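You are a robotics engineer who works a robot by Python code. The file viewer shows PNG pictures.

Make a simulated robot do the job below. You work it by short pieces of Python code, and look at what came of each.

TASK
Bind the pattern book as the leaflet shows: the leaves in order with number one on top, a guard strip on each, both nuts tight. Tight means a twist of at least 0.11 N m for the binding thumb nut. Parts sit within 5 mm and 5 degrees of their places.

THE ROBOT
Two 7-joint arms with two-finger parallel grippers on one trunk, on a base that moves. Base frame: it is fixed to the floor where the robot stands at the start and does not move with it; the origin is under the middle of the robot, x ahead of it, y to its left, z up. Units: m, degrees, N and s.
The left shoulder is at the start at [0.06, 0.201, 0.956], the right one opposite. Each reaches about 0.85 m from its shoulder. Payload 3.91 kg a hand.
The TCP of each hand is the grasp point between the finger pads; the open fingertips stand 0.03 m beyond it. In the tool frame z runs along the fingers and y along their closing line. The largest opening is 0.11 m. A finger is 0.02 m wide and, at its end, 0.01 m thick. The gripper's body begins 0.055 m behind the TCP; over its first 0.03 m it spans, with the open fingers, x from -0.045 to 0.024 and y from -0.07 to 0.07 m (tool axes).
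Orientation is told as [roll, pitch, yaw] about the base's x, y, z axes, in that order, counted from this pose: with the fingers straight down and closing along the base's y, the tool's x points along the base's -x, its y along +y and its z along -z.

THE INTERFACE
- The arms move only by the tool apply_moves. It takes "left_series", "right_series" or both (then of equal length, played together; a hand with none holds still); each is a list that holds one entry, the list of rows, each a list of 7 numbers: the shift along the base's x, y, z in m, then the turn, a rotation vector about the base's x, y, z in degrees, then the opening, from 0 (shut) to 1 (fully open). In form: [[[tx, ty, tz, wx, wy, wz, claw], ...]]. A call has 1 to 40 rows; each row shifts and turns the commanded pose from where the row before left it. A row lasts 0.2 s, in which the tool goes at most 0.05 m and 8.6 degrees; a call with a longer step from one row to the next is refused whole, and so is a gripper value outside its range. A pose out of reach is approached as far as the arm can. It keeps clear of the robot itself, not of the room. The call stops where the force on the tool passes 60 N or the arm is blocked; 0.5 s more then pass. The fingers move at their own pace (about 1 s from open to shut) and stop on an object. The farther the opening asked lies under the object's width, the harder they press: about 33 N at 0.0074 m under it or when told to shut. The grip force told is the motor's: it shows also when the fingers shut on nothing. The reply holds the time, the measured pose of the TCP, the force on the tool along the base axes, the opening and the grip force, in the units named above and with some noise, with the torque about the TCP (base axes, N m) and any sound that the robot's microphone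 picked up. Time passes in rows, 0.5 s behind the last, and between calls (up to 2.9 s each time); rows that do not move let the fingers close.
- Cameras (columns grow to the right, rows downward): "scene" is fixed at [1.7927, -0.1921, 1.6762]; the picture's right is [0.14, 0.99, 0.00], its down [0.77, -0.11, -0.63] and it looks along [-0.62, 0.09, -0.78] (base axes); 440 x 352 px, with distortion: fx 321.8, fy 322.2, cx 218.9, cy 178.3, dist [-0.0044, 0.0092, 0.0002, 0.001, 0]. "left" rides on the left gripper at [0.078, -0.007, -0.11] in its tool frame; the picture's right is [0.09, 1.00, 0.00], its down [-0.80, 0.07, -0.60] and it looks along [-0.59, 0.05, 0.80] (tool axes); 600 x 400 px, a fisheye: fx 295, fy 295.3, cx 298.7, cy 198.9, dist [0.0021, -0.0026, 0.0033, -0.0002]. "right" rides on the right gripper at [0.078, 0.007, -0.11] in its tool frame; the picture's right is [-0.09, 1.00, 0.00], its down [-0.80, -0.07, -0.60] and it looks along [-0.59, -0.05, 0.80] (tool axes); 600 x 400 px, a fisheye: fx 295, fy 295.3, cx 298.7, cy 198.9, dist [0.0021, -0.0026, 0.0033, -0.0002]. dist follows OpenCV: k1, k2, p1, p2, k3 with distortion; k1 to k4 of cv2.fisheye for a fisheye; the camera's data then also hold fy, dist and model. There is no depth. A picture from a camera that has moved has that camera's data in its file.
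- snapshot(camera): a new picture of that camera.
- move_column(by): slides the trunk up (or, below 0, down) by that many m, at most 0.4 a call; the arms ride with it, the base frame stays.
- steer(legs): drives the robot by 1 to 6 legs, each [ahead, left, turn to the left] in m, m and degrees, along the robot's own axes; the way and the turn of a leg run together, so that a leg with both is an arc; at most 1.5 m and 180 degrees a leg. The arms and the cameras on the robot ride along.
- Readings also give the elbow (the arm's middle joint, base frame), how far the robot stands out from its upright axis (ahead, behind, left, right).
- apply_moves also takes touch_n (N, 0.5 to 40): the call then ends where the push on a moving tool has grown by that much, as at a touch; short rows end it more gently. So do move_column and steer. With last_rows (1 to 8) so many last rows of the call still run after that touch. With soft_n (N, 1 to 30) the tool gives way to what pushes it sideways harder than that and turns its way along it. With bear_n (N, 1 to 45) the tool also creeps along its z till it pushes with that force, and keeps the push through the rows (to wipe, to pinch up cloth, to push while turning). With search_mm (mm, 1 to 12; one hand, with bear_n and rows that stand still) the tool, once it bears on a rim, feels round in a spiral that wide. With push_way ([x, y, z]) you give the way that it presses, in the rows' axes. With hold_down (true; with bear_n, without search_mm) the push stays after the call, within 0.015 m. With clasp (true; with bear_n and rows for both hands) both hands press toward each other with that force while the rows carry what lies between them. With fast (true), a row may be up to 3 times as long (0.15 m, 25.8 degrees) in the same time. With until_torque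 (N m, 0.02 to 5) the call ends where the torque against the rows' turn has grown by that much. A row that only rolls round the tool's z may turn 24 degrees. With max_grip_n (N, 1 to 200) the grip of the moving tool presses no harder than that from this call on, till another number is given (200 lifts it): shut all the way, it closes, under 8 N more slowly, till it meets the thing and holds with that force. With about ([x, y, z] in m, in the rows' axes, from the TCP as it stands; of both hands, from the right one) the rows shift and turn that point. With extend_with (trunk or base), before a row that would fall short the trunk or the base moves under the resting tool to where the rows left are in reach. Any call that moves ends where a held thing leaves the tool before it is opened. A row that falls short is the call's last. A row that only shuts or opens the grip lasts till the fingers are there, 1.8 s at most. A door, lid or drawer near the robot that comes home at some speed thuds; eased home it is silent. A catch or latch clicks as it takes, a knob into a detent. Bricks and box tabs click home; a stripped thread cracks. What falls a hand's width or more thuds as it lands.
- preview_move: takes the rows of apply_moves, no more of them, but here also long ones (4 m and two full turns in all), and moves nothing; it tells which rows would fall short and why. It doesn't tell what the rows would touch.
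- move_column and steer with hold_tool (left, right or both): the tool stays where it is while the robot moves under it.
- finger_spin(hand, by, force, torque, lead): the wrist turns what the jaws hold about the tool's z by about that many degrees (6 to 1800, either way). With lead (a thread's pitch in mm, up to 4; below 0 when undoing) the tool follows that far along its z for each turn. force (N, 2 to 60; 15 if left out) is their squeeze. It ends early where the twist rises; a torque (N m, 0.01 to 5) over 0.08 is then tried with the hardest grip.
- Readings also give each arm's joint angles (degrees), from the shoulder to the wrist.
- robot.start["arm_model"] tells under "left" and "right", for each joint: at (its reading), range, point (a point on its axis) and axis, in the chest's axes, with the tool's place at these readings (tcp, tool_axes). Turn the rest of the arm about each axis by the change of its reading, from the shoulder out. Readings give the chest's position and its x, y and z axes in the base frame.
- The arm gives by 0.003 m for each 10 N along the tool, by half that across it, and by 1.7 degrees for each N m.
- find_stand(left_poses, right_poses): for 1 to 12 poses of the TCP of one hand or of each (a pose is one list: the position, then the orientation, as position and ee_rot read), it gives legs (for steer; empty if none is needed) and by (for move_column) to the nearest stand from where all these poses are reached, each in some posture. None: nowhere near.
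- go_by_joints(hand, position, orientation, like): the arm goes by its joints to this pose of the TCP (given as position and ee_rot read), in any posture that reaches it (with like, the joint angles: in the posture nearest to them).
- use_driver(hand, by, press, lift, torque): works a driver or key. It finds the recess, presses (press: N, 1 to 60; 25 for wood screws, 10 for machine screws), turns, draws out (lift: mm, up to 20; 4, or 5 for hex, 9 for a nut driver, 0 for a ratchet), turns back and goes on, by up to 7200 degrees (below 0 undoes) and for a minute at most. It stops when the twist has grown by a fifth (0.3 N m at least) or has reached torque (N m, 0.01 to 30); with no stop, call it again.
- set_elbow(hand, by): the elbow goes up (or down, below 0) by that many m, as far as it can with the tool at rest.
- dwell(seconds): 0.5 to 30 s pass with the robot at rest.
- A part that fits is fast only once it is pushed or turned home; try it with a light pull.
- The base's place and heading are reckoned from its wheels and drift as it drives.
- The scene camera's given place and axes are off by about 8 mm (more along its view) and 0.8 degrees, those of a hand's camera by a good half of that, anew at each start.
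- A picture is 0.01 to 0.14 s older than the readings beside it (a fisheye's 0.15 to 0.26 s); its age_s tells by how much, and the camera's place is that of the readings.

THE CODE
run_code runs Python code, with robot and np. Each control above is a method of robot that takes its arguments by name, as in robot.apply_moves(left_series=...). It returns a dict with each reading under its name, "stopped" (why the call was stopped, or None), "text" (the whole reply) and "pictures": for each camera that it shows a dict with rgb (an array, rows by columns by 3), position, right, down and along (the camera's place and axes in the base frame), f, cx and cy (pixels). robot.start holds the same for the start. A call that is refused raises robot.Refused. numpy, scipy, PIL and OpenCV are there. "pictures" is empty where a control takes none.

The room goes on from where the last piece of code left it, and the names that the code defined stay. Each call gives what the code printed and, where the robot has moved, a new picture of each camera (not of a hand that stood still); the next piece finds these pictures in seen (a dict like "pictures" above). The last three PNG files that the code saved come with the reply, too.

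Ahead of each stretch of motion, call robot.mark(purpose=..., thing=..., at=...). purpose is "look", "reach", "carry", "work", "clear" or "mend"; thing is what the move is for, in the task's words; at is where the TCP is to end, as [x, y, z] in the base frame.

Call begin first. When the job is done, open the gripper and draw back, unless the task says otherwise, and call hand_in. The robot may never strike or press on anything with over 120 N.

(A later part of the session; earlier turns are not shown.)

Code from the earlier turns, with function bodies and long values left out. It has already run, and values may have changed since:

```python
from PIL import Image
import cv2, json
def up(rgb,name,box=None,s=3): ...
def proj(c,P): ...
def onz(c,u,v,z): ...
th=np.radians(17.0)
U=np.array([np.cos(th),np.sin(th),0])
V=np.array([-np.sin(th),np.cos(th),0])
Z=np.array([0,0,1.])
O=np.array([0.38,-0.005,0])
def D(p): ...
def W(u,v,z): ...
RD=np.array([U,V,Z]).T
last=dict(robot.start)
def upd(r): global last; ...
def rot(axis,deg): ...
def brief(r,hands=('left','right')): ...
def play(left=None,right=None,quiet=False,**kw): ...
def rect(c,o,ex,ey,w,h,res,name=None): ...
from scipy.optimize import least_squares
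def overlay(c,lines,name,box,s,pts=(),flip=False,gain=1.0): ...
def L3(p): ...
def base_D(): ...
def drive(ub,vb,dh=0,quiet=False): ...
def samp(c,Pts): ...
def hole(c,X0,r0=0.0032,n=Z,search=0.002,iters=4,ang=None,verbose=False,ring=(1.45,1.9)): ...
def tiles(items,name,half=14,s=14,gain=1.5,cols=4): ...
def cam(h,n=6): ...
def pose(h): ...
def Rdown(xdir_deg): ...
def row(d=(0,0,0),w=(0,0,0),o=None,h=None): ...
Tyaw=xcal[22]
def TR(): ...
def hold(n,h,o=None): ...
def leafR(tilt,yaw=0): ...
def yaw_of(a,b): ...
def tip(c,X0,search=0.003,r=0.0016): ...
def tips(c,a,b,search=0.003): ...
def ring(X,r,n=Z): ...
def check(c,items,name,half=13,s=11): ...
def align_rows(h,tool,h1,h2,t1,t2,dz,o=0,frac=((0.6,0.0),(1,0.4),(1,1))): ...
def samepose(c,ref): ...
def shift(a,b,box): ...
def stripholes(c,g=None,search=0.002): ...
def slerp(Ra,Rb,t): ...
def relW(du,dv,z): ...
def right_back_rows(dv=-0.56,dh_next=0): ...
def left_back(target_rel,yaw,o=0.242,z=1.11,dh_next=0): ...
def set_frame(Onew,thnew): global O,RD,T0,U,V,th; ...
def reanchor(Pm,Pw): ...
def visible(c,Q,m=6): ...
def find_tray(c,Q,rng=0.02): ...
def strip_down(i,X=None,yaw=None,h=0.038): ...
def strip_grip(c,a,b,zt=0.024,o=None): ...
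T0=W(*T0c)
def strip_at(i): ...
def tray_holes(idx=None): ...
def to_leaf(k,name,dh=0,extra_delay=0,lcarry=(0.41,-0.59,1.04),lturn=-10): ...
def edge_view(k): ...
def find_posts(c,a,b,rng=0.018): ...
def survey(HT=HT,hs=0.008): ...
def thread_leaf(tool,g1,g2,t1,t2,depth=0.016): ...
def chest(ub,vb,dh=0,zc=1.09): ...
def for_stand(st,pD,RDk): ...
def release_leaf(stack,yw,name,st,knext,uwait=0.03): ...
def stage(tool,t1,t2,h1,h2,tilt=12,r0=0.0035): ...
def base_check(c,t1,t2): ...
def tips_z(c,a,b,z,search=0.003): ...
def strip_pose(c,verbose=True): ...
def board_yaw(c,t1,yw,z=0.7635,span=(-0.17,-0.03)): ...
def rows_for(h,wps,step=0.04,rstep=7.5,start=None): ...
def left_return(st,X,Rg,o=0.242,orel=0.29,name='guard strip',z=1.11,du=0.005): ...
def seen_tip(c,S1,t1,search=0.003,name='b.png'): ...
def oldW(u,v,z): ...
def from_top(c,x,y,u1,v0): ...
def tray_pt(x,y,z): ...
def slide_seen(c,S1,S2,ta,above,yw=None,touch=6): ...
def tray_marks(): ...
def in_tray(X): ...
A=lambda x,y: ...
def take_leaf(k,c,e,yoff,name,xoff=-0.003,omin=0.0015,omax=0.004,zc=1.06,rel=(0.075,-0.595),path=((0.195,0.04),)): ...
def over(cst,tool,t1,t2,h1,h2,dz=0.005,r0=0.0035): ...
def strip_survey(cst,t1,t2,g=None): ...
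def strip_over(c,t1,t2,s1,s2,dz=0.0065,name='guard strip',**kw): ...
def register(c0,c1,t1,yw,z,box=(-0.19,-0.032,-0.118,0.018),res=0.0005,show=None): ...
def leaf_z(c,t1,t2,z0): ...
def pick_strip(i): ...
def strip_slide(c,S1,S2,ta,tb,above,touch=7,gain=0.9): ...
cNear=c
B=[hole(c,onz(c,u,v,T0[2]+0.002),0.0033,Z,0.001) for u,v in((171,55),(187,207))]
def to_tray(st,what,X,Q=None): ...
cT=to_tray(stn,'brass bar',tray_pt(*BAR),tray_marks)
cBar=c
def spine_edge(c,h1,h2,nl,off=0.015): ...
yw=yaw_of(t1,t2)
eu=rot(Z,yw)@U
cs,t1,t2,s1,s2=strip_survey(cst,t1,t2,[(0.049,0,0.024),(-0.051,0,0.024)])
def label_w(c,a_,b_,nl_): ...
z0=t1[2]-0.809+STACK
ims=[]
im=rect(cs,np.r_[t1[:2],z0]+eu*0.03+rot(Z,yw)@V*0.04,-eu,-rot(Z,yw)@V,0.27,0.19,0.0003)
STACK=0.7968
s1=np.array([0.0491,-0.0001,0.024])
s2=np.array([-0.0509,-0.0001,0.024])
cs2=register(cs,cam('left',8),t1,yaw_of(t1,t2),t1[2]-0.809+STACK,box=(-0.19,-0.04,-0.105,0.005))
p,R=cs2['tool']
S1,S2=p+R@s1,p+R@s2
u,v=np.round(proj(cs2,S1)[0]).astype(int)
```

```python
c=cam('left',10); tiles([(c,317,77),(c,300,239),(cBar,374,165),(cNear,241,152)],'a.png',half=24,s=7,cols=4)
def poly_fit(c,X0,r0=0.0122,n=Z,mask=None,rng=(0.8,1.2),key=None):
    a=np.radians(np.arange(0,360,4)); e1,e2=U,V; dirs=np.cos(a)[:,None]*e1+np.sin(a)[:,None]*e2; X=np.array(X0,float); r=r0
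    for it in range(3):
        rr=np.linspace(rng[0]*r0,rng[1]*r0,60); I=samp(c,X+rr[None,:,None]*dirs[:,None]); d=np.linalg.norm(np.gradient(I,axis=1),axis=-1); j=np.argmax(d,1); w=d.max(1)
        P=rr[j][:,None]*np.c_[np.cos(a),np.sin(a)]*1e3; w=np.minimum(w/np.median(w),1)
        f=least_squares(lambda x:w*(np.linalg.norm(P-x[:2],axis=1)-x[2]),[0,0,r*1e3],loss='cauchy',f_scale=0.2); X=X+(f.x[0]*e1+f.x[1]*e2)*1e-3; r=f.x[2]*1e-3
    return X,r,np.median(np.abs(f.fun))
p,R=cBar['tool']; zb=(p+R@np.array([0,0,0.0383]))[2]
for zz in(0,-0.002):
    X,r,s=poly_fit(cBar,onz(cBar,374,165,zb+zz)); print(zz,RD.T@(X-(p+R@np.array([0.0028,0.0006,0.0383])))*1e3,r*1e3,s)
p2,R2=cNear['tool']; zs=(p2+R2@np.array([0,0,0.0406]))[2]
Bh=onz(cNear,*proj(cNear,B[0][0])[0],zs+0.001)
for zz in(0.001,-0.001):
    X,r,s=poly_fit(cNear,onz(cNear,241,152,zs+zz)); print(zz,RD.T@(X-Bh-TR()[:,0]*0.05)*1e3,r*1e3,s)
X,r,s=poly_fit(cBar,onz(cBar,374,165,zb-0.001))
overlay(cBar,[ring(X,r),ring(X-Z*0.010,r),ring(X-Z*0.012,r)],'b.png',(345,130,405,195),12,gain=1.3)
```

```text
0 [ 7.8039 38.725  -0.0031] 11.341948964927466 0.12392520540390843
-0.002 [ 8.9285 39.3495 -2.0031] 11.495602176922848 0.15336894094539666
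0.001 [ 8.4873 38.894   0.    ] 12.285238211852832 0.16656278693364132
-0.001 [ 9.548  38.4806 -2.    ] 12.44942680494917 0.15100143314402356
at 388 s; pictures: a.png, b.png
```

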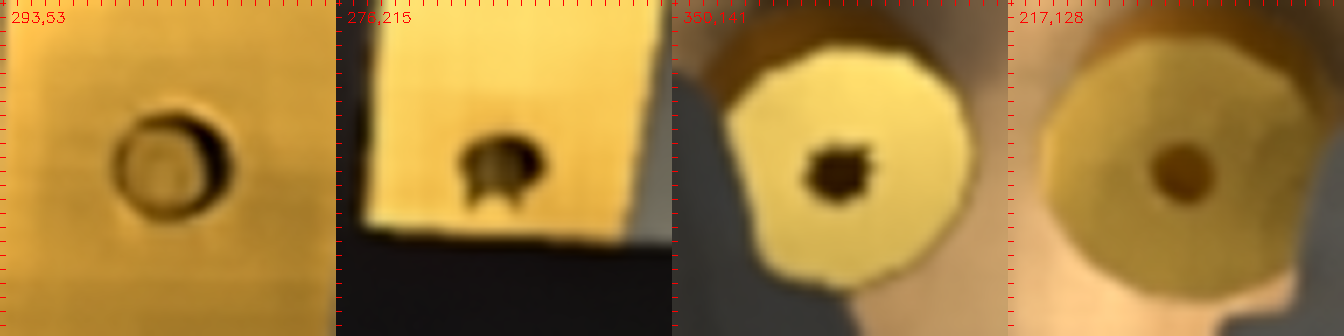

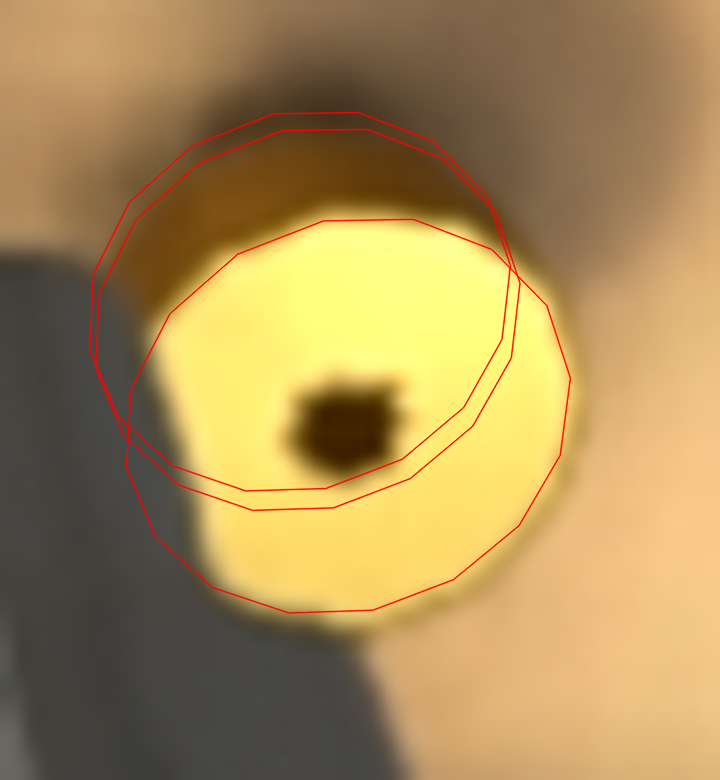

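```python
POSTD=[D(t1),D(t2)]
NUT2=(0.0062,-0.2735,0.0005); NUT1=(-0.110,-0.136,0.0005)
# picture of the tray in the anchored frame, kept as a reference
refT=rect(cT,tray_pt(-0.15,-0.36,-0.002),TR()[:,0],TR()[:,1],0.30,0.36,0.0005)
stn=(0.21,0.27,-2)
p,R=pose('left'); pD=D(tray_pt(*NUT2)); pw,Rw=for_stand(stn,(pD[0]+0.0,pD[1]+0.01,0.98),Rdown(90+Tyaw))
robot.mark(purpose='clear',thing='brass bar',at=L3(pw))
play(left=[row(o=0.30)],quiet=True)
cA=cam('left',8); up(cA['rgb'],'a.png',(130,0,390,260),2.5)
p2=p+0.2*(pw-p); p2[2]=0.97
lr=rows_for('left',[(p+Z*0.012,R,0.3,1),(p+Z*0.05,R,0.3,1),(p2,slerp(R,Rw,0.2),0.3,3),(pw,Rw,0.3,7)],start=(p,R))
t=robot.preview_move(left_series=[lr])['text']; assert t.startswith('every row'),t
print(D(pw)); play(left=lr)
robot.mark(purpose='reach',thing='binding thumb nut',at=L3(tray_pt(*NUT2)+Z*0.2))
r=drive(*stn,quiet=True); print(r['stopped'])
cN=cam('left',8)
new=rect(cN,tray_pt(-0.15,-0.36,-0.002),TR()[:,0],TR()[:,1],0.30,0.36,0.0005)
Image.fromarray(np.hstack([refT,new]).astype(np.uint8)).save('b.png')
```

```text
[ 0.7613 -0.3678  0.98  ]
t 391.5 stopped: None
  left D [ 0.7612 -0.3679  0.9796] rot [0.3, -0.1, -83.7] F [0.9, -0.1, -0.5] T [0.03, -0.04, -0.01] open 0.0334 grip 0.2 
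     q [-22.5, 65.7, -7.0, 45.0, -13.2, 76.4, 20.7] elbow [ 0.8928 -0.0891  1.2603]
  > left joints allow a turn about the tool's z of: [200.0, -170.0]
leg [ 0.01  -0.56   0.807] base [ 0.2219  0.2713 -2.107 ]
None
at 395 s; pictures: scene, right, left, a.png, b.png
```

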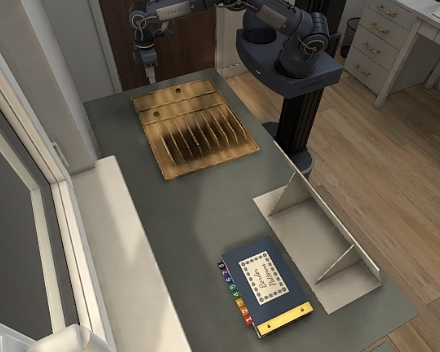

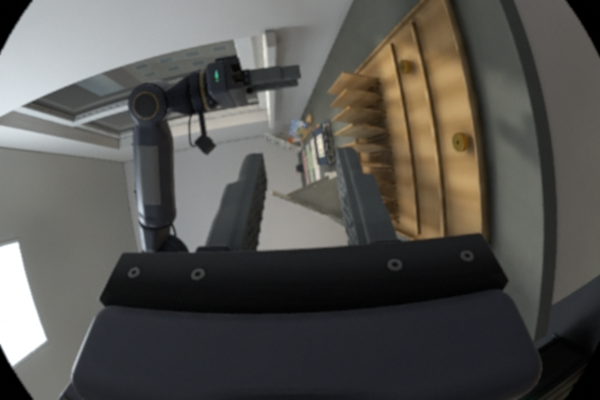

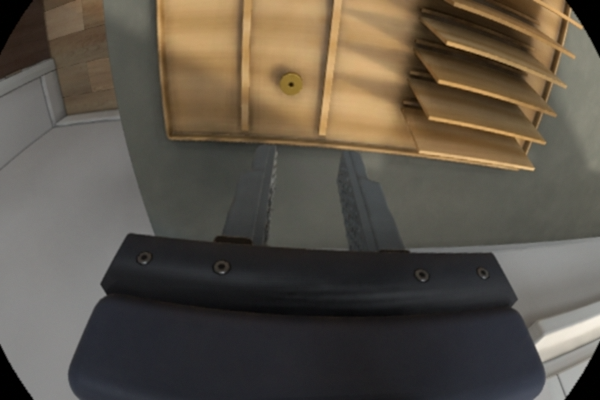

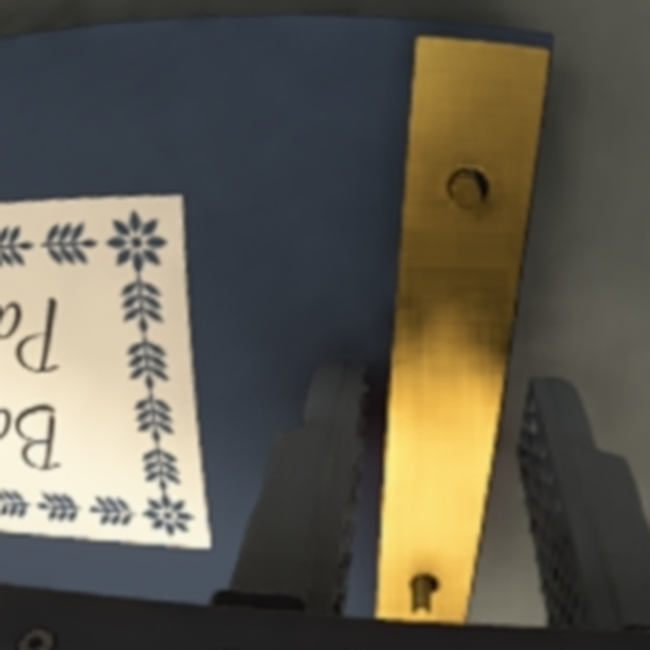

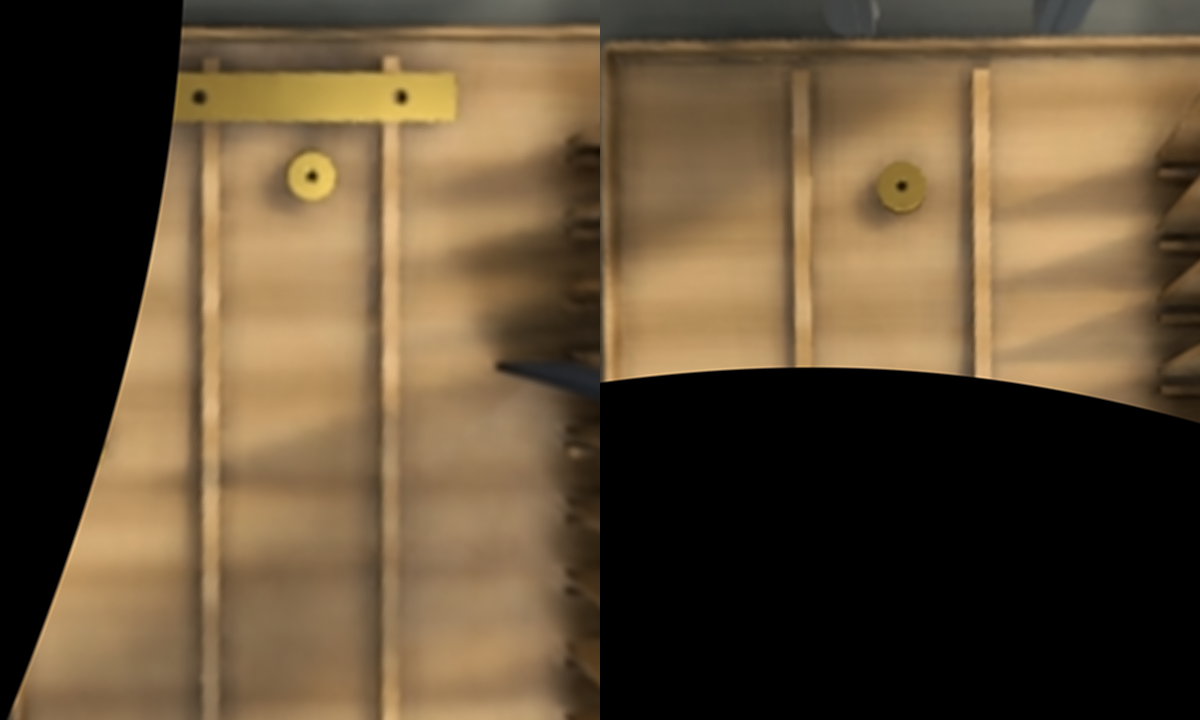

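```python
def rails(c,z=-0.002,ys=np.linspace(-0.315,-0.2,12),xs=(-0.0445,0.0455),half=0.012):
    out=[]
    for x0 in xs:
        P=[]
        for y in ys:
            g=np.arange(-half,half,0.0001); X=tray_pt(x0,y,z); uv=proj(c,X)[0]
            if uv[1]<4 or uv[1]>228: continue
            I=np.mean([samp(c,X+TR()[:,1]*k+g[:,None]*TR()[:,0]) for k in(-0.003,0,0.003)],0).mean(1); d=np.gradient(I)
            s=np.array([d[i-38]-d[i+38] for i in range(40,len(g)-40)]); i=40+np.argmax(s)
            e=[]
            for j,sg in((i-38,1),(i+38,-1)):
                s_=slice(max(j-12,0),j+13); w=np.maximum(sg*d[s_],0)**2; e.append((g[s_]*w).sum()/w.sum())
            P.append((y,x0+np.mean(e),e[1]-e[0]))
        P=np.array(P); k=np.polyfit(P[:,0]+0.27,P[:,1],1); out.append((k[1],-np.degrees(k[0]),np.median(P[:,2])))
    return np.array(out)
def gon(X,af,ph,n=12): 
    a=np.radians(ph+180/n+np.arange(n+1)*360/n); return X+af/2/np.cos(np.pi/n)*(np.cos(a)[:,None]*U+np.sin(a)[:,None]*V)
def flats(c,X,r0=0.012,ok=None):
    a=np.radians(np.arange(0,360,2.5)); dirs=np.cos(a)[:,None]*U+np.sin(a)[:,None]*V; rr=np.linspace(0.88*r0,1.14*r0,60)
    I=samp(c,X+rr[None,:,None]*dirs[:,None]); y=(I[...,1]-I[...,2])/(I.sum(-1)+10); d=np.maximum(-np.gradient(y,axis=1),0)**3; r=(d*rr).sum(1)/d.sum(1)
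    m=np.ones(len(a),bool) if ok is None else ok(a)
    A=np.c_[np.ones(len(a)),np.cos(a),np.sin(a),np.cos(12*a),np.sin(12*a),np.cos(2*a),np.sin(2*a)]; k=np.linalg.lstsq(A[m],r[m],rcond=None)[0]
    return X+k[1]*U+k[2]*V,k[0],(np.degrees(np.arctan2(-k[4],-k[3]))/12),np.hypot(k[3],k[4]),np.std(r[m]-A[m]@k)
Xn=onz(cN,290.5,84,T0[2]+0.0004); Xh=hole(cN,Xn,0.0027,Z,0.001); print(in_tray(Xh[0]),Xh[1:])
print('rails ref',rails(cT,ys=np.linspace(-0.29,-0.1,12))); rl=rails(cN,xs=(-0.049,0.041)); print('rails now',rl)
f=flats(cN,Xh[0]); print(in_tray(f[0]),f[1:])
overlay(cN,[gon(f[0],0.024,f[2])],'a.png',(270,64,310,104),16,gain=1.4)
```

```text
[ 0.001  -0.2663  0.0004] (np.float64(0.0024140631813729953), 0.041508416394254066)
rails ref [[-0.0445  0.052   0.0078]
 [ 0.0454  0.0224  0.0076]]
rails now [[-0.0492 -0.574   0.0078]
 [ 0.0408 -0.4651  0.0078]]
[ 0.0008 -0.2657  0.0004] (np.float64(0.012412909863945772), np.float64(5.259205191155536), np.float64(3.632394352997654e-05), np.float64(0.0002774791794023688))
at 395 s; pictures: a.png
```

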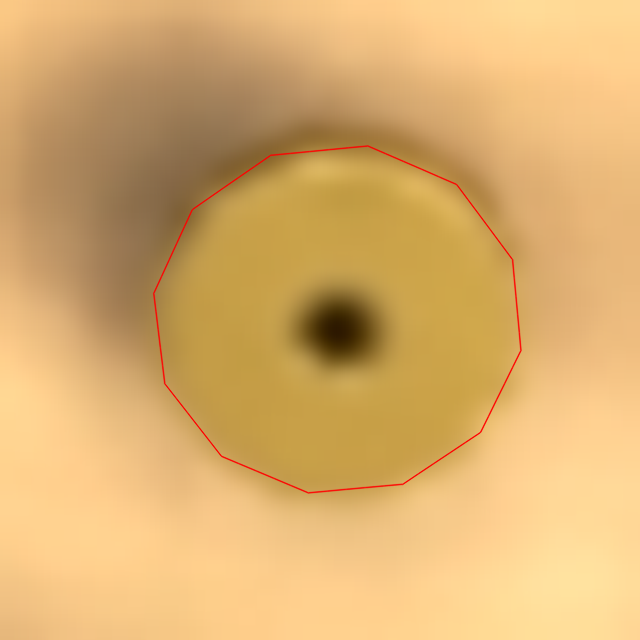

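```python
Xn=(Xh[0]+f[0])/2; Pm=tray_pt(*NUT2); ang=np.radians(-0.55); R2=np.array([[np.cos(ang),-np.sin(ang)],[np.sin(ang),np.cos(ang)]])
set_frame(Xn[:2]+R2@(O[:2]-Pm[:2]),th+ang); print(base_D(),in_tray(Xn))
X=tray_pt(*NUT2); p,R=cN['tool']; Rg=R
robot.mark(purpose='reach',thing='binding thumb nut',at=L3(X+Z*0.0215))
Rg=Rdown(90+Tyaw)
play(left=rows_for('left',[(X+Z*0.09,Rg,0.3,3),(X+Z*0.05,Rg,0.3,1),(X+Z*0.038,Rg,0.3,1)],start=(p,R)))
c=cam('left',10); cN1=c; p,R=c['tool']
rl=rails(c,ys=np.linspace(-0.30,-0.21,10)); print(rl,'spacing',rl[1,0]-rl[0,0])
Xh=hole(c,X,0.0027,Z,0.003); f=flats(c,Xh[0]); print('hole',R.T@(Xh[0]-p),Xh[1:]); print('rim',R.T@(f[0]-p),f[1:])
u,v=np.round(proj(c,Xh[0])[0]).astype(int)
overlay(c,[gon(Xh[0],0.024,f[2]),ring(Xh[0],0.0026)],'a.png',(u-40,v-45,u+40,v+35),10,gain=1.3)
```

```text
[ 0.2207  0.2635 -1.557 ] [ 0.0062 -0.2735  0.0004]
t 396.6 stopped: None
  left D [ 0.212  -0.3645  0.8149] rot [-0.3, 0.3, -83.2] F [0.0, 0.5, 0.1] T [0.02, 0.01, 0.03] open 0.0334 grip 0.0 
     q [-18.1, 81.5, -7.4, 43.9, -13.3, 61.3, 21.3] elbow [ 0.3301 -0.1142  1.1722]
  > left joints allow a turn about the tool's z of: [210.0, -170.0]
code152:13: RuntimeWarning: invalid value encountered in scalar divide
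  s_=slice(max(j-12,0),j+13); w=np.maximum(sg*d[s_],0)**2; e.append((g[s_]*w).sum()/w.sum())
[[-0.0433 -0.2451  0.0074]
 [    nan     nan     nan]] spacing nan
hole [ 0.0027 -0.002   0.0367] (np.float64(0.002586057126107548), 0.04046892359263454)
rim [ 0.0031 -0.0023  0.0367] (np.float64(0.01213487433588566), np.float64(-6.8685386380846865), np.float64(6.349535938050998e-05), np.float64(0.00047294842070930496))
at 397 s; pictures: scene, left, a.png
```

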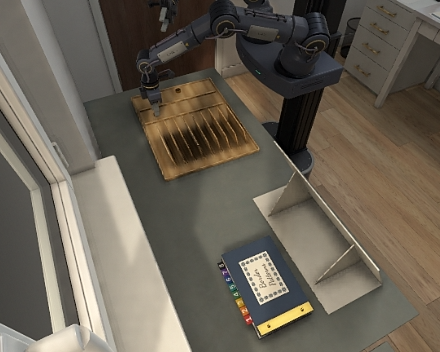

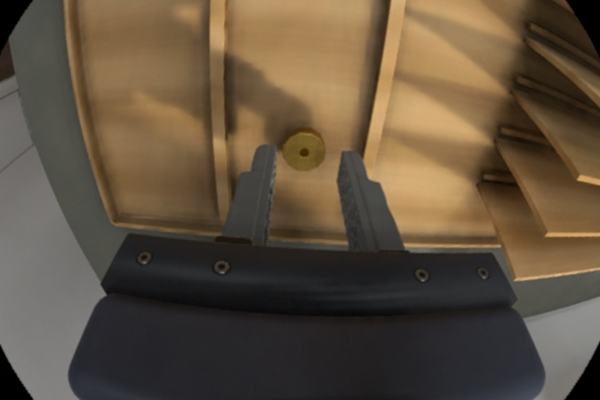

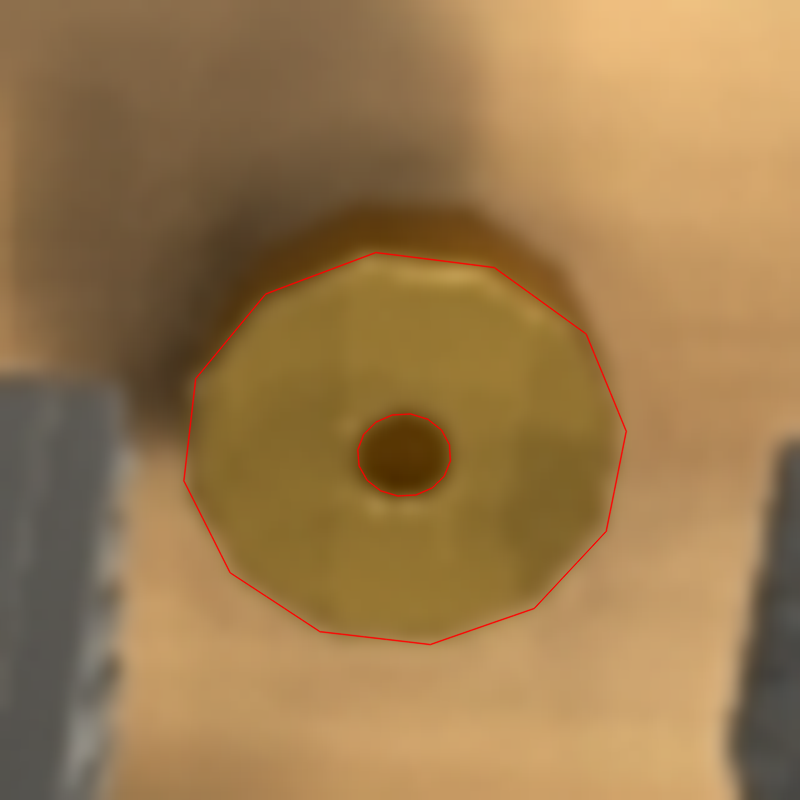

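```python
rl=rails(c,ys=np.linspace(-0.255,-0.19,12)); print(rl)
sp=(rl[1,0]-np.radians(rl[1,1])*0.048)-(rl[0,0]-np.radians(rl[0,1])*0.048); H=c['position'][2]-(T0[2]-0.002); print('spacing',sp,'rail top correction mm',(H-H*0.09/sp)*1e3)
rl0=rails(cN,ys=np.linspace(-0.30,-0.2,12)); print(rl0[1,0]-rl0[0,0])
# two-view height of the nut's top
for zz in(-0.002,0,0.002):
    print(zz,in_tray(onz(cN,*proj(cN,Xn)[0],X[2]+zz)),in_tray(onz(c,*proj(c,Xh[0])[0],X[2]+zz)))
```

```text
[[-0.0434 -0.2675  0.0074]
 [ 0.0436  0.248   0.0075]]
spacing 0.08656421927654877 rail top correction mm -5.906823059056237
0.09003550027303375
-0.002 [ 0.0062 -0.274  -0.0015] [ 0.0054 -0.2722 -0.0015]
0 [ 0.0062 -0.2735  0.0005] [ 0.0053 -0.2711  0.0005]
0.002 [ 0.0062 -0.2729  0.0025] [ 0.0052 -0.2701  0.0025]
at 397 s; pictures: none, as the robot has not moved
```

```python
im=rect(c,tray_pt(-0.06,-0.30,-0.002),TR()[:,0],TR()[:,1],0.12,0.11,0.000125).astype(float)
prof=im[560:800].mean((0,2)); g=-60+np.arange(len(prof))*0.125
im=np.ascontiguousarray(np.clip(im*1.2,0,255).astype(np.uint8))
cv2.polylines(im,[np.c_[np.arange(len(prof)),880-prof*2.5].astype(np.int32)],False,(0,0,255),1)
for x in range(-55,60,5): cv2.line(im,(int((x+60)*8),0),(int((x+60)*8),12),(255,0,0),1); cv2.putText(im,str(x),(int((x+60)*8)-10,26),0,0.4,(255,0,0),1)
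Image.fromarray(im).save('a.png')
d=np.gradient(prof)
from scipy.signal import find_peaks
print([(round(g[i],2),round(d[i],2)) for i in find_peaks(np.abs(d),height=0.6)[0]])
```

```text
[(np.float64(-51.75), np.float64(-0.75)), (np.float64(-51.25), np.float64(-0.79)), (np.float64(-50.75), np.float64(-0.72)), (np.float64(-50.12), np.float64(-0.73)), (np.float64(-48.5), np.float64(-0.92)), (np.float64(-48.0), np.float64(-0.62)), (np.float64(-47.0), np.float64(7.54)), (np.float64(-40.62), np.float64(0.7)), (np.float64(-39.38), np.float64(-6.17)), (np.float64(-35.12), np.float64(1.13)), (np.float64(-34.62), np.float64(1.03)), (np.float64(-34.0), np.float64(0.86)), (np.float64(-33.5), np.float64(0.69)), (np.float64(30.62), np.float64(-1.43)), (np.float64(33.88), np.float64(-1.25)), (np.float64(34.5), np.float64(-1.29)), (np.float64(35.12), np.float64(-1.27)), (np.float64(37.5), np.float64(-1.15)), (np.float64(39.62), np.float64(11.17)), (np.float64(47.12), np.float64(-4.31))]
at 397 s; pictures: a.png
```

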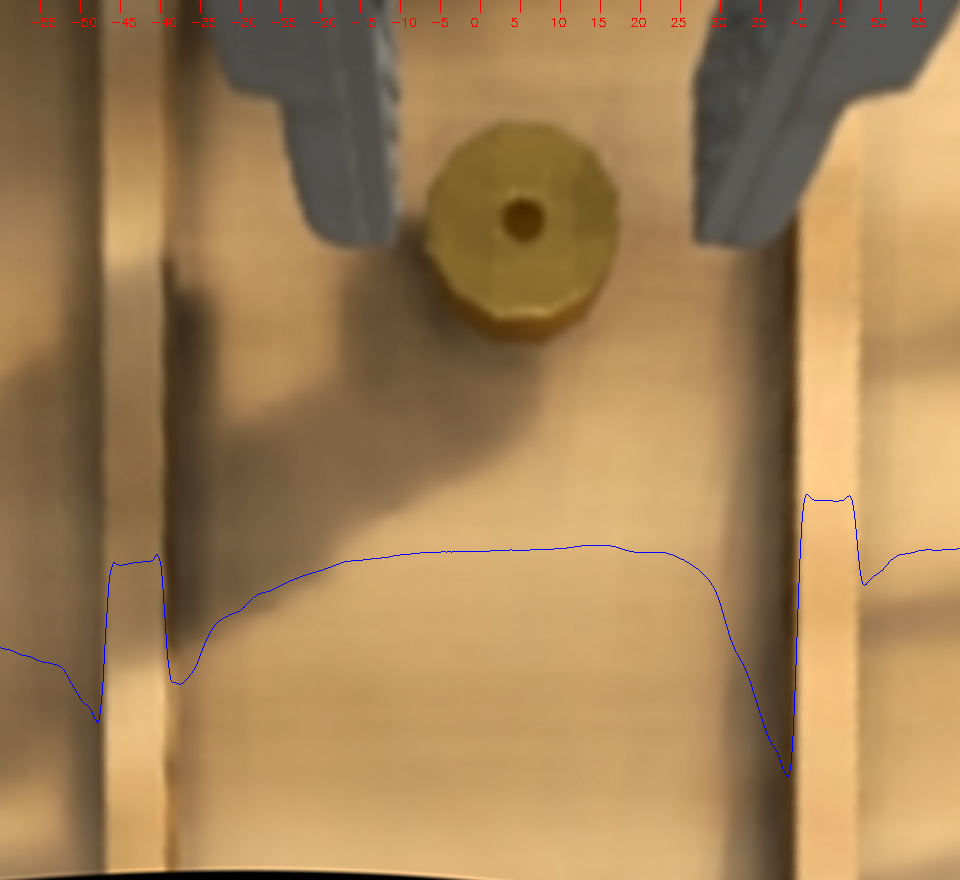

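```python
for i in range(3):
    s_=robot.snapshot(camera='left'); pic=s_['pictures']['left']; print({k:v for k,v in pic.items() if k!='rgb'}, s_.get('time_s'))
c2=cam('left',10); rl=rails(c2,ys=np.linspace(-0.245,-0.195,12)); print(rl,c2['position'],c['position'],cN['position'],T0)
print(np.abs(np.asarray(c2['rgb'],float)-np.asarray(c['rgb'],float)).mean())
print(rails(cNear,ys=np.linspace(-0.29,-0.25,6),xs=(-0.05,0.04),half=0.02) if False else '')
```

```text
{'position': array([ 0.6108, -0.1988,  0.9243]), 'right': array([ 0.9787,  0.2053, -0.0035]), 'down': array([ 0.1675, -0.7889,  0.5914]), 'along': array([ 0.1187, -0.5792, -0.8064]), 'f': 295.0, 'cx': 298.7, 'cy': 198.9, 'fy': 295.3, 'dist': array([ 0.0021, -0.0026,  0.0033, -0.0002]), 'model': 'fisheye', 'age_s': 0.188} None
{'position': array([ 0.6108, -0.1988,  0.9243]), 'right': array([ 0.9787,  0.2053, -0.0035]), 'down': array([ 0.1675, -0.7889,  0.5914]), 'along': array([ 0.1187, -0.5792, -0.8064]), 'f': 295.0, 'cx': 298.7, 'cy': 198.9, 'fy': 295.3, 'dist': array([ 0.0021, -0.0026,  0.0033, -0.0002]), 'model': 'fisheye', 'age_s': 0.188} None
{'position': array([ 0.6108, -0.1988,  0.9243]), 'right': array([ 0.9787,  0.2053, -0.0035]), 'down': array([ 0.1675, -0.7889,  0.5914]), 'along': array([ 0.1187, -0.5792, -0.8064]), 'f': 295.0, 'cx': 298.7, 'cy': 198.9, 'fy': 295.3, 'dist': array([ 0.0021, -0.0026,  0.0033, -0.0002]), 'model': 'fisheye', 'age_s': 0.188} None
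[[-0.0434 -0.2697  0.0075]
 [ 0.0436  0.2378  0.0075]] [ 0.607  -0.1986  0.9236] [ 0.607  -0.1986  0.9236] [ 0.6167 -0.1929  1.0899] [ 0.5862 -0.0041  0.7768]
1.3832558333333334
at 397 s; pictures: none, as the robot has not moved
```

```python
r=upd(robot.dwell(seconds=0.5)); brief(r,['left'])
c2=cam('left',10); rl=rails(c2,ys=np.linspace(-0.245,-0.195,12)); print(rl,c2['position'],c2['raw']['age_s'])
p,R=c2['tool']; Xh=hole(c2,X,0.0027,Z,0.003); print('hole',R.T@(Xh[0]-p),Xh[1:])
```

```text
t 397.1 stopped: None
  left D [ 0.2118 -0.3643  0.8152] rot [-0.3, 0.3, -83.2] F [-0.7, -0.5, 0.5] T [-0.02, 0.01, 0.01] open 0.0334 grip 0.2 
     q [-18.1, 81.4, -7.4, 44.0, -13.3, 61.3, 21.3] elbow [ 0.3301 -0.1142  1.1722]
[[-0.0445 -0.2901  0.0076]
 [ 0.045   0.1966  0.0077]] [ 0.6068 -0.1984  0.9239] 0.162
hole [ 0.0006 -0.0015  0.0371] (np.float64(0.0026640997380481166), 0.0497499133471111)
at 397 s; pictures: scene
```

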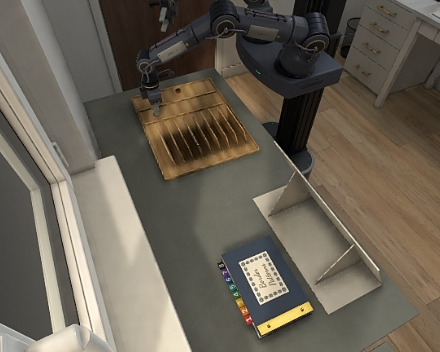

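```python
def settle(h='left',n=10):
    upd(robot.dwell(seconds=0.5)); return cam(h,n)
d=R@np.array([0.0001,-0.0015,0.038-0.0215]); Rg=Rdown(90+Tyaw)
r=play(left=rows_for('left',[(p+d*[1,1,0.35],Rg,0.3,1),(p+d,Rg,0.3,2)],start=(p,R)),touch_n=5,quiet=True)
if r['stopped']: brief(r,['left'])
else:
    r=play(left=[row(o=0.0)],max_grip_n=35)
    c=cam('left',10); cN2=c; p,R=c['tool']
    rl=rails(c,ys=np.linspace(-0.235,-0.195,10)); print(rl)
    sp=(rl[1,0]-np.radians(rl[1,1])*0.055)-(rl[0,0]-np.radians(rl[0,1])*0.055); H=c['position'][2]-(T0[2]-0.002); dzc=(H-H*0.09/sp); print('spacing',sp,'rail top correction mm',dzc*1e3)
    Xh=hole(c,X+Z*dzc,0.0027,Z,0.003); print('hole',R.T@(Xh[0]-p),Xh[1:])
    u,v=np.round(proj(c,Xh[0])[0]).astype(int)
    overlay(c,[gon(Xh[0],0.0237,-2),gon(Xh[0]-Z*0.01,0.0237,-2),ring(Xh[0],0.0026)],'a.png',(u-45,v-50,u+45,v+35),10,gain=1.4)
```

```text
t 398.8 stopped: None
  left D [ 0.2092 -0.3635  0.7978] rot [0.0, 0.1, -83.1] F [1.0, 0.1, -0.3] T [0.03, -0.02, -0.02] open 0.0223 grip 32.6 
     q [-18.0, 83.6, -7.6, 42.8, -13.4, 60.3, 21.7] elbow [ 0.3269 -0.1171  1.161 ]
  > left joints allow a turn about the tool's z of: [210.0, -170.0]
[[-0.0437 -0.1591  0.0076]
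 [ 0.0454  0.2436  0.0077]]
spacing 0.08871186443454528 rail top correction mm -1.9123816185091236
hole [0.     0.0002 0.0216] (np.float64(0.0027339030319186498), 0.07358134023411811)
at 399 s; pictures: scene, left, a.png
```

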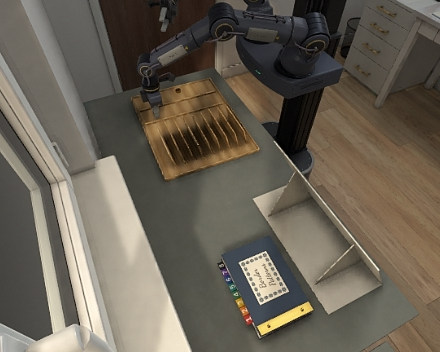

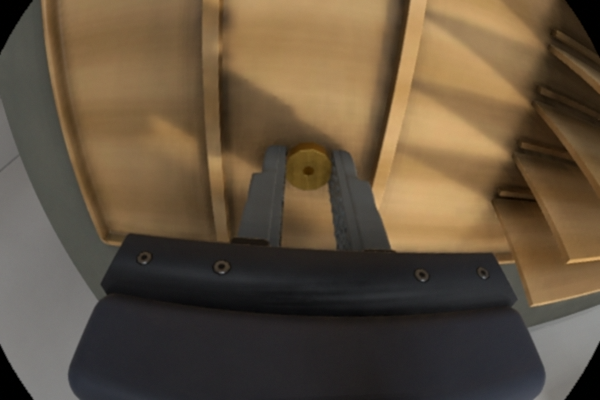

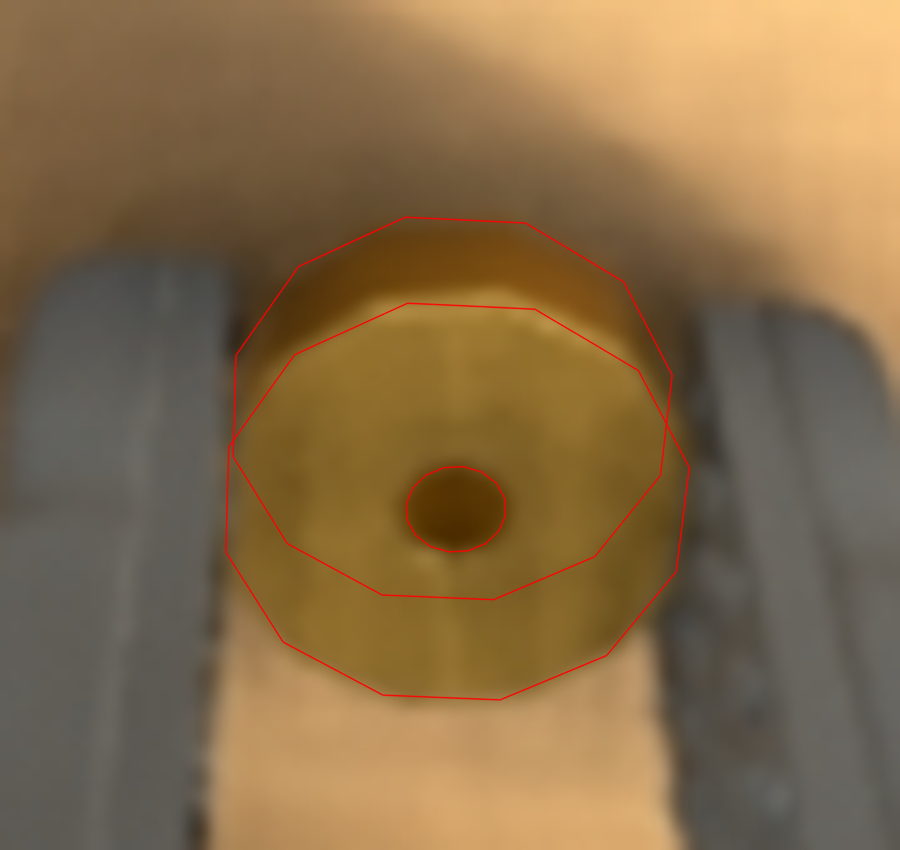

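```python
NT=np.array([0.0001,0.0002,0.0213])
stb=(0.785,0.257,-2); p,R=pose('left')
pw,Rw=for_stand(stb,(1.122,-0.365,0.96),Rdown(90+Tyaw-1.8))
robot.mark(purpose='carry',thing='binding thumb nut',at=L3(W(1.12,-0.402,0.835)))
lr=rows_for('left',[(p+Z*0.02,R,0,1),(p+Z*0.10+U*0.02,R,0,2),(p+0.3*(pw-p)*[1,1,0]+Z*0.155,slerp(R,Rw,0.3),0,3),(pw,Rw,0,6)],start=(p,R))
t=robot.preview_move(left_series=[lr])['text']; assert t.startswith('every row'),t
play(left=lr)
assert last['left_opening']>0.021
r=drive(*stb,quiet=True); print(r['stopped'])
c=settle(); cP=c
up(c['rgb'],'a.png',(130,0,430,200),3.3)
overlay(c,[ring(W(*x),0.0035) for x in POSTD],'b.png',(260,0,380,150),6)
```

```text
t 401.6 stopped: None
  left D [ 0.5617 -0.3564  0.9622] rot [-0.1, -0.1, -84.3] F [0.7, -0.2, 0.1] T [0.02, 0.0, 0.02] open 0.0223 grip 33.0 
     q [8.7, 50.8, -8.4, 55.2, -13.6, 69.8, -13.1] elbow [ 0.5217 -0.0626  1.2774]
  > left joints allow a turn about the tool's z of: [170.0, -210.0]
leg [-0.011  0.564 -0.443] base [ 0.7785  0.2546 -2.657 ]
None
at 405 s; pictures: scene, right, left, a.png, b.png
```

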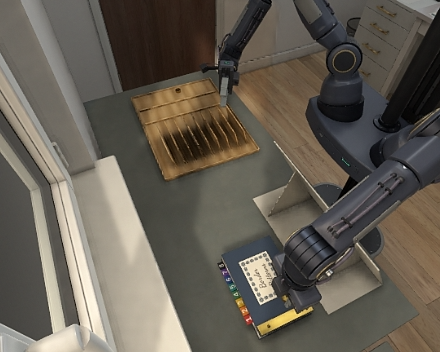

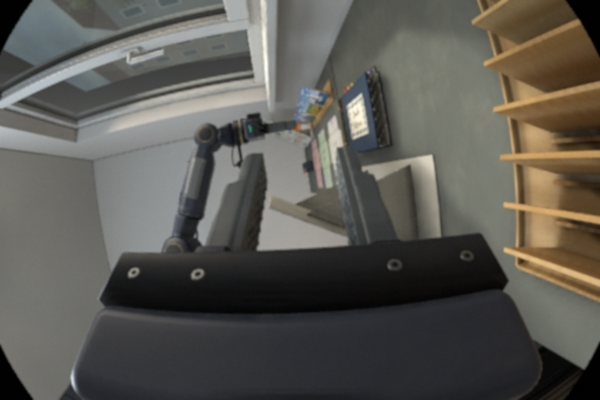

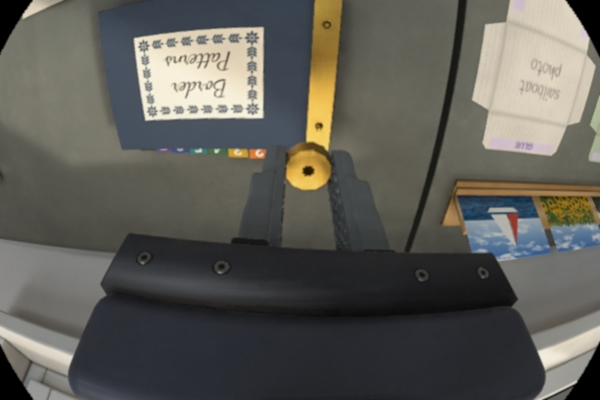

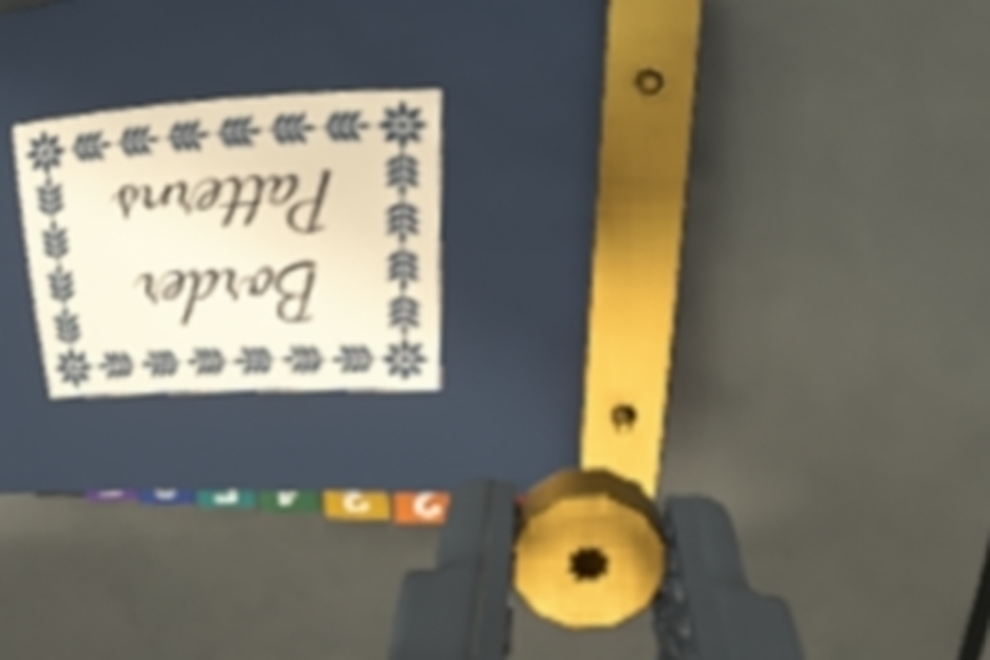

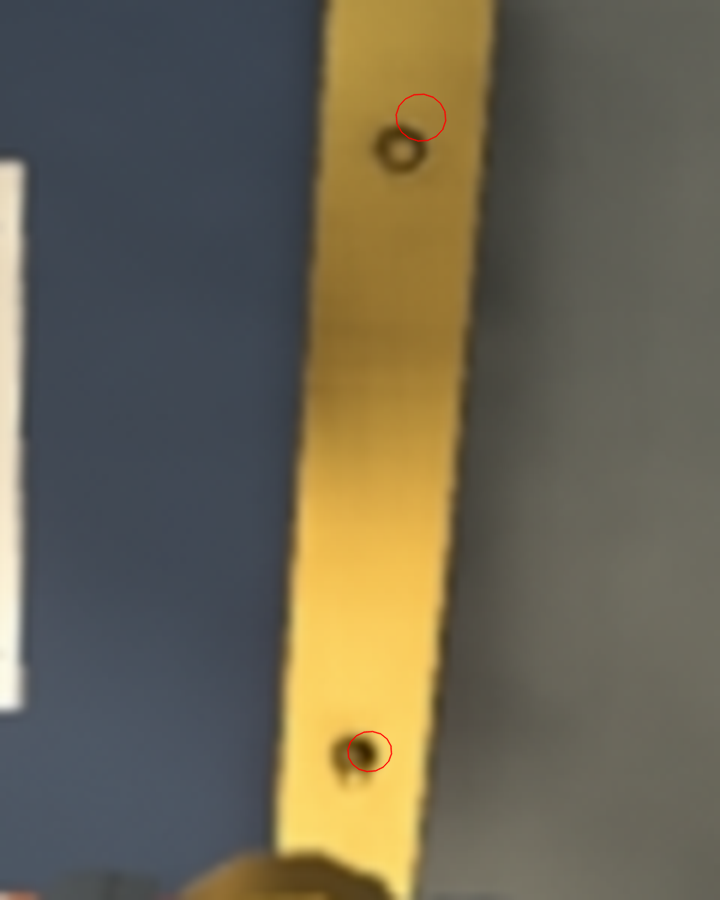

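```python
c=cP; n1=onz(c,326.2,24.5,0.8086); hb=onz(c,318.6,125.4,0.7995)
evp=(np.r_[n1[:2]-hb[:2],0]); print(np.linalg.norm(evp)); evp/=np.linalg.norm(evp); n2=n1-evp*0.1; print(D(n1),D(n2),yaw_of(n1,n2))
p,R=c['tool']; Rg=Rdown(90+yaw_of(n1,n2)); pg=n2+Z*(0.036+0.0313)
play(left=rows_for('left',[(p+(pg-p)*[0.85,0.85,0.75],Rg,0,2),(p+(pg-p)*[1,1,0.95],Rg,0,1),(pg,Rg,0,1)],start=(p,R))+hold(2,'left'))
c=cam('left',12); cS=c; p,R=c['tool']
u,v=np.round(proj(c,n2)[0]).astype(int)
overlay(c,[ring(n2,0.0016),ring(n2-Z*0.009,0.0035)],'a.png',(u-30,v-25,u+30,v+70),9,gain=1.0)
tiles([(c,u,v-4)],'b.png',half=16,s=24,cols=1)
```

```text
0.09952704534130265
[ 1.125  -0.3071  0.8086] [ 1.1186 -0.4069  0.8086] -3.6910928550308046
t 406.7 stopped: None
  left D [ 1.1198 -0.4073  0.8759] rot [0.2, 0.1, -82.9] F [-0.7, -0.2, -0.3] T [0.01, -0.01, -0.01] open 0.0223 grip 33.1 
     q [12.8, 65.3, -8.5, 41.7, -12.5, 68.0, -12.8] elbow [ 1.0737 -0.1185  1.1981]
  > left joints allow a turn about the tool's z of: [170.0, -200.0]
at 407 s; pictures: scene, left, a.png, b.png
```

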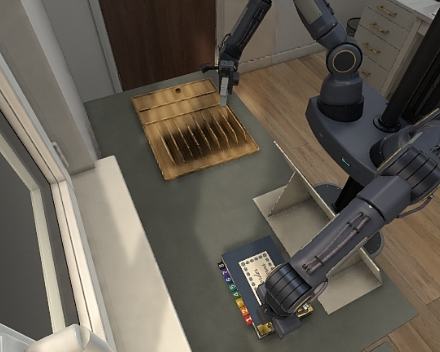

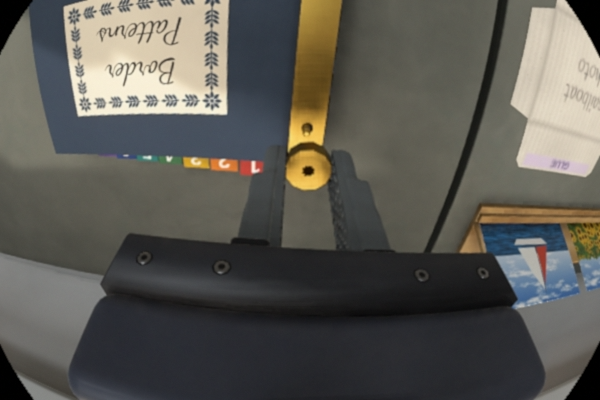

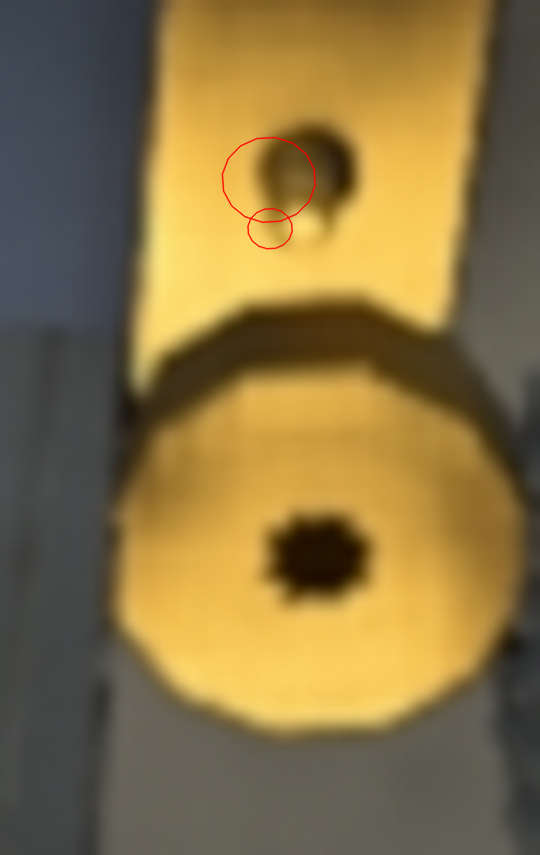

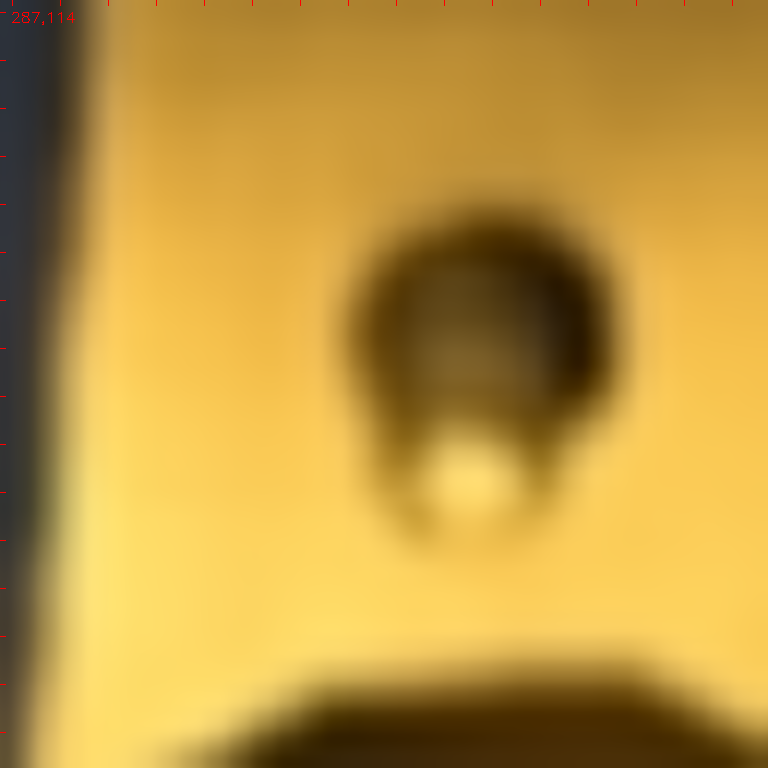

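```python
def carry_cam(c,Rz,d):
    o=dict(c); o.pop('_sp',None); o['position']=Rz@c['position']+d
    for k in('right','down','along'): o[k]=Rz@c[k]
    o['tool']=(Rz@c['tool'][0]+d,Rz@c['tool'][1]); return o
def book_ref(n1,n2):
    """the picture in which the tips were measured against the dark cover, moved so that its tips lie at n1,n2"""
    Rz=rot(Z,yaw_of(n1,n2)-yaw_of(T1r,T2r)); return carry_cam(csr,Rz,(n1+n2)/2-Rz@((T1r+T2r)/2))
csr,T1r,T2r=cs,t1.copy(),t2.copy()
p,R=cS['tool']; tp=onz(cS,306.1,133.8,n2[2]); print('direct',R.T@(tp-p))
n2=tp; n1=n2+rot(Z,-3.9)@V*0.1; ref=book_ref(n1,n2); zc_=n1[2]-0.0122
cr=register(ref,cS,n1,yaw_of(n1,n2),zc_,box=(-0.19,-0.04,-0.105,-0.03))
p,R=cr['tool']; print('by label',R.T@(n2-p),'direct with that height',R.T@(onz(cr,306.1,133.8,n2[2])-p), proj(cr,n2))
Xh=hole(cS,cS['tool'][0]+cS['tool'][1]@NT,0.0027,Z,0.001); f=flats(cS,Xh[0]); p,R=cS['tool']; print('nut',R.T@(Xh[0]-p),R.T@(f[0]-p),f[1:])
```

```text
direct [ 0.0008 -0.0001  0.0662]
registered: shift [ 0.22 -0.5   1.52] turn 0.49 misfit 0.13
by label [ 0.0004 -0.0006  0.0677] direct with that height [0.0002 0.     0.0677] [[305.1692 133.4804]]
nut [0.0002 0.0001 0.0213] [0.0003 0.0001 0.0213] (np.float64(0.012806552644782865), np.float64(6.010408185238504), np.float64(7.535706424441947e-05), np.float64(0.00020294514652038385))
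at 407 s; pictures: none, as the robot has not moved
```

```python
p,R=cr['tool']; n2=onz(cr,306.1,133.8,n2[2]); n1=n2+rot(Z,yaw_of(n1,n2))@V*0.1; cRef=cr
NB=np.array([0.0002,0.0001,0.0313]); d=n2+Z*0.0035-(p+R@NB); print(RD.T@d*1e3)
dD=RD.T@d
play(left=[row((dD[0]*0.6,dD[1]*0.6,dD[2]*0.55),o=0),row((dD[0]*0.4,dD[1]*0.4,dD[2]*0.33),o=0),row((0,0,dD[2]*0.12),o=0)]+hold(2,'left'))
c=register(cRef,cam('left',10),n1,yaw_of(n1,n2),n1[2]-0.0122,box=(-0.19,-0.04,-0.105,-0.03)); cO=c
p,R=c['tool']; print('nut bottom minus tip',RD.T@(p+R@NB-n2)*1e3)
```

```text
[  0.0026   0.001  -32.8775]
t 407.8 stopped: None
  left D [ 1.1183 -0.4088  0.8435] rot [0.1, 0.1, -82.9] F [-0.8, -0.3, -0.4] T [-0.03, 0.01, 0.01] open 0.0223 grip 33.2 
     q [13.8, 68.5, -8.5, 41.0, -12.5, 65.4, -12.8] elbow [ 1.074  -0.1249  1.1788]
  > left joints allow a turn about the tool's z of: [170.0, -200.0]
registered: shift [ 1.46 -1.14  0.35] turn 0.63 misfit 0.11
nut bottom minus tip [-0.7177 -0.4058  4.1487]
at 408 s; pictures: scene, left
```

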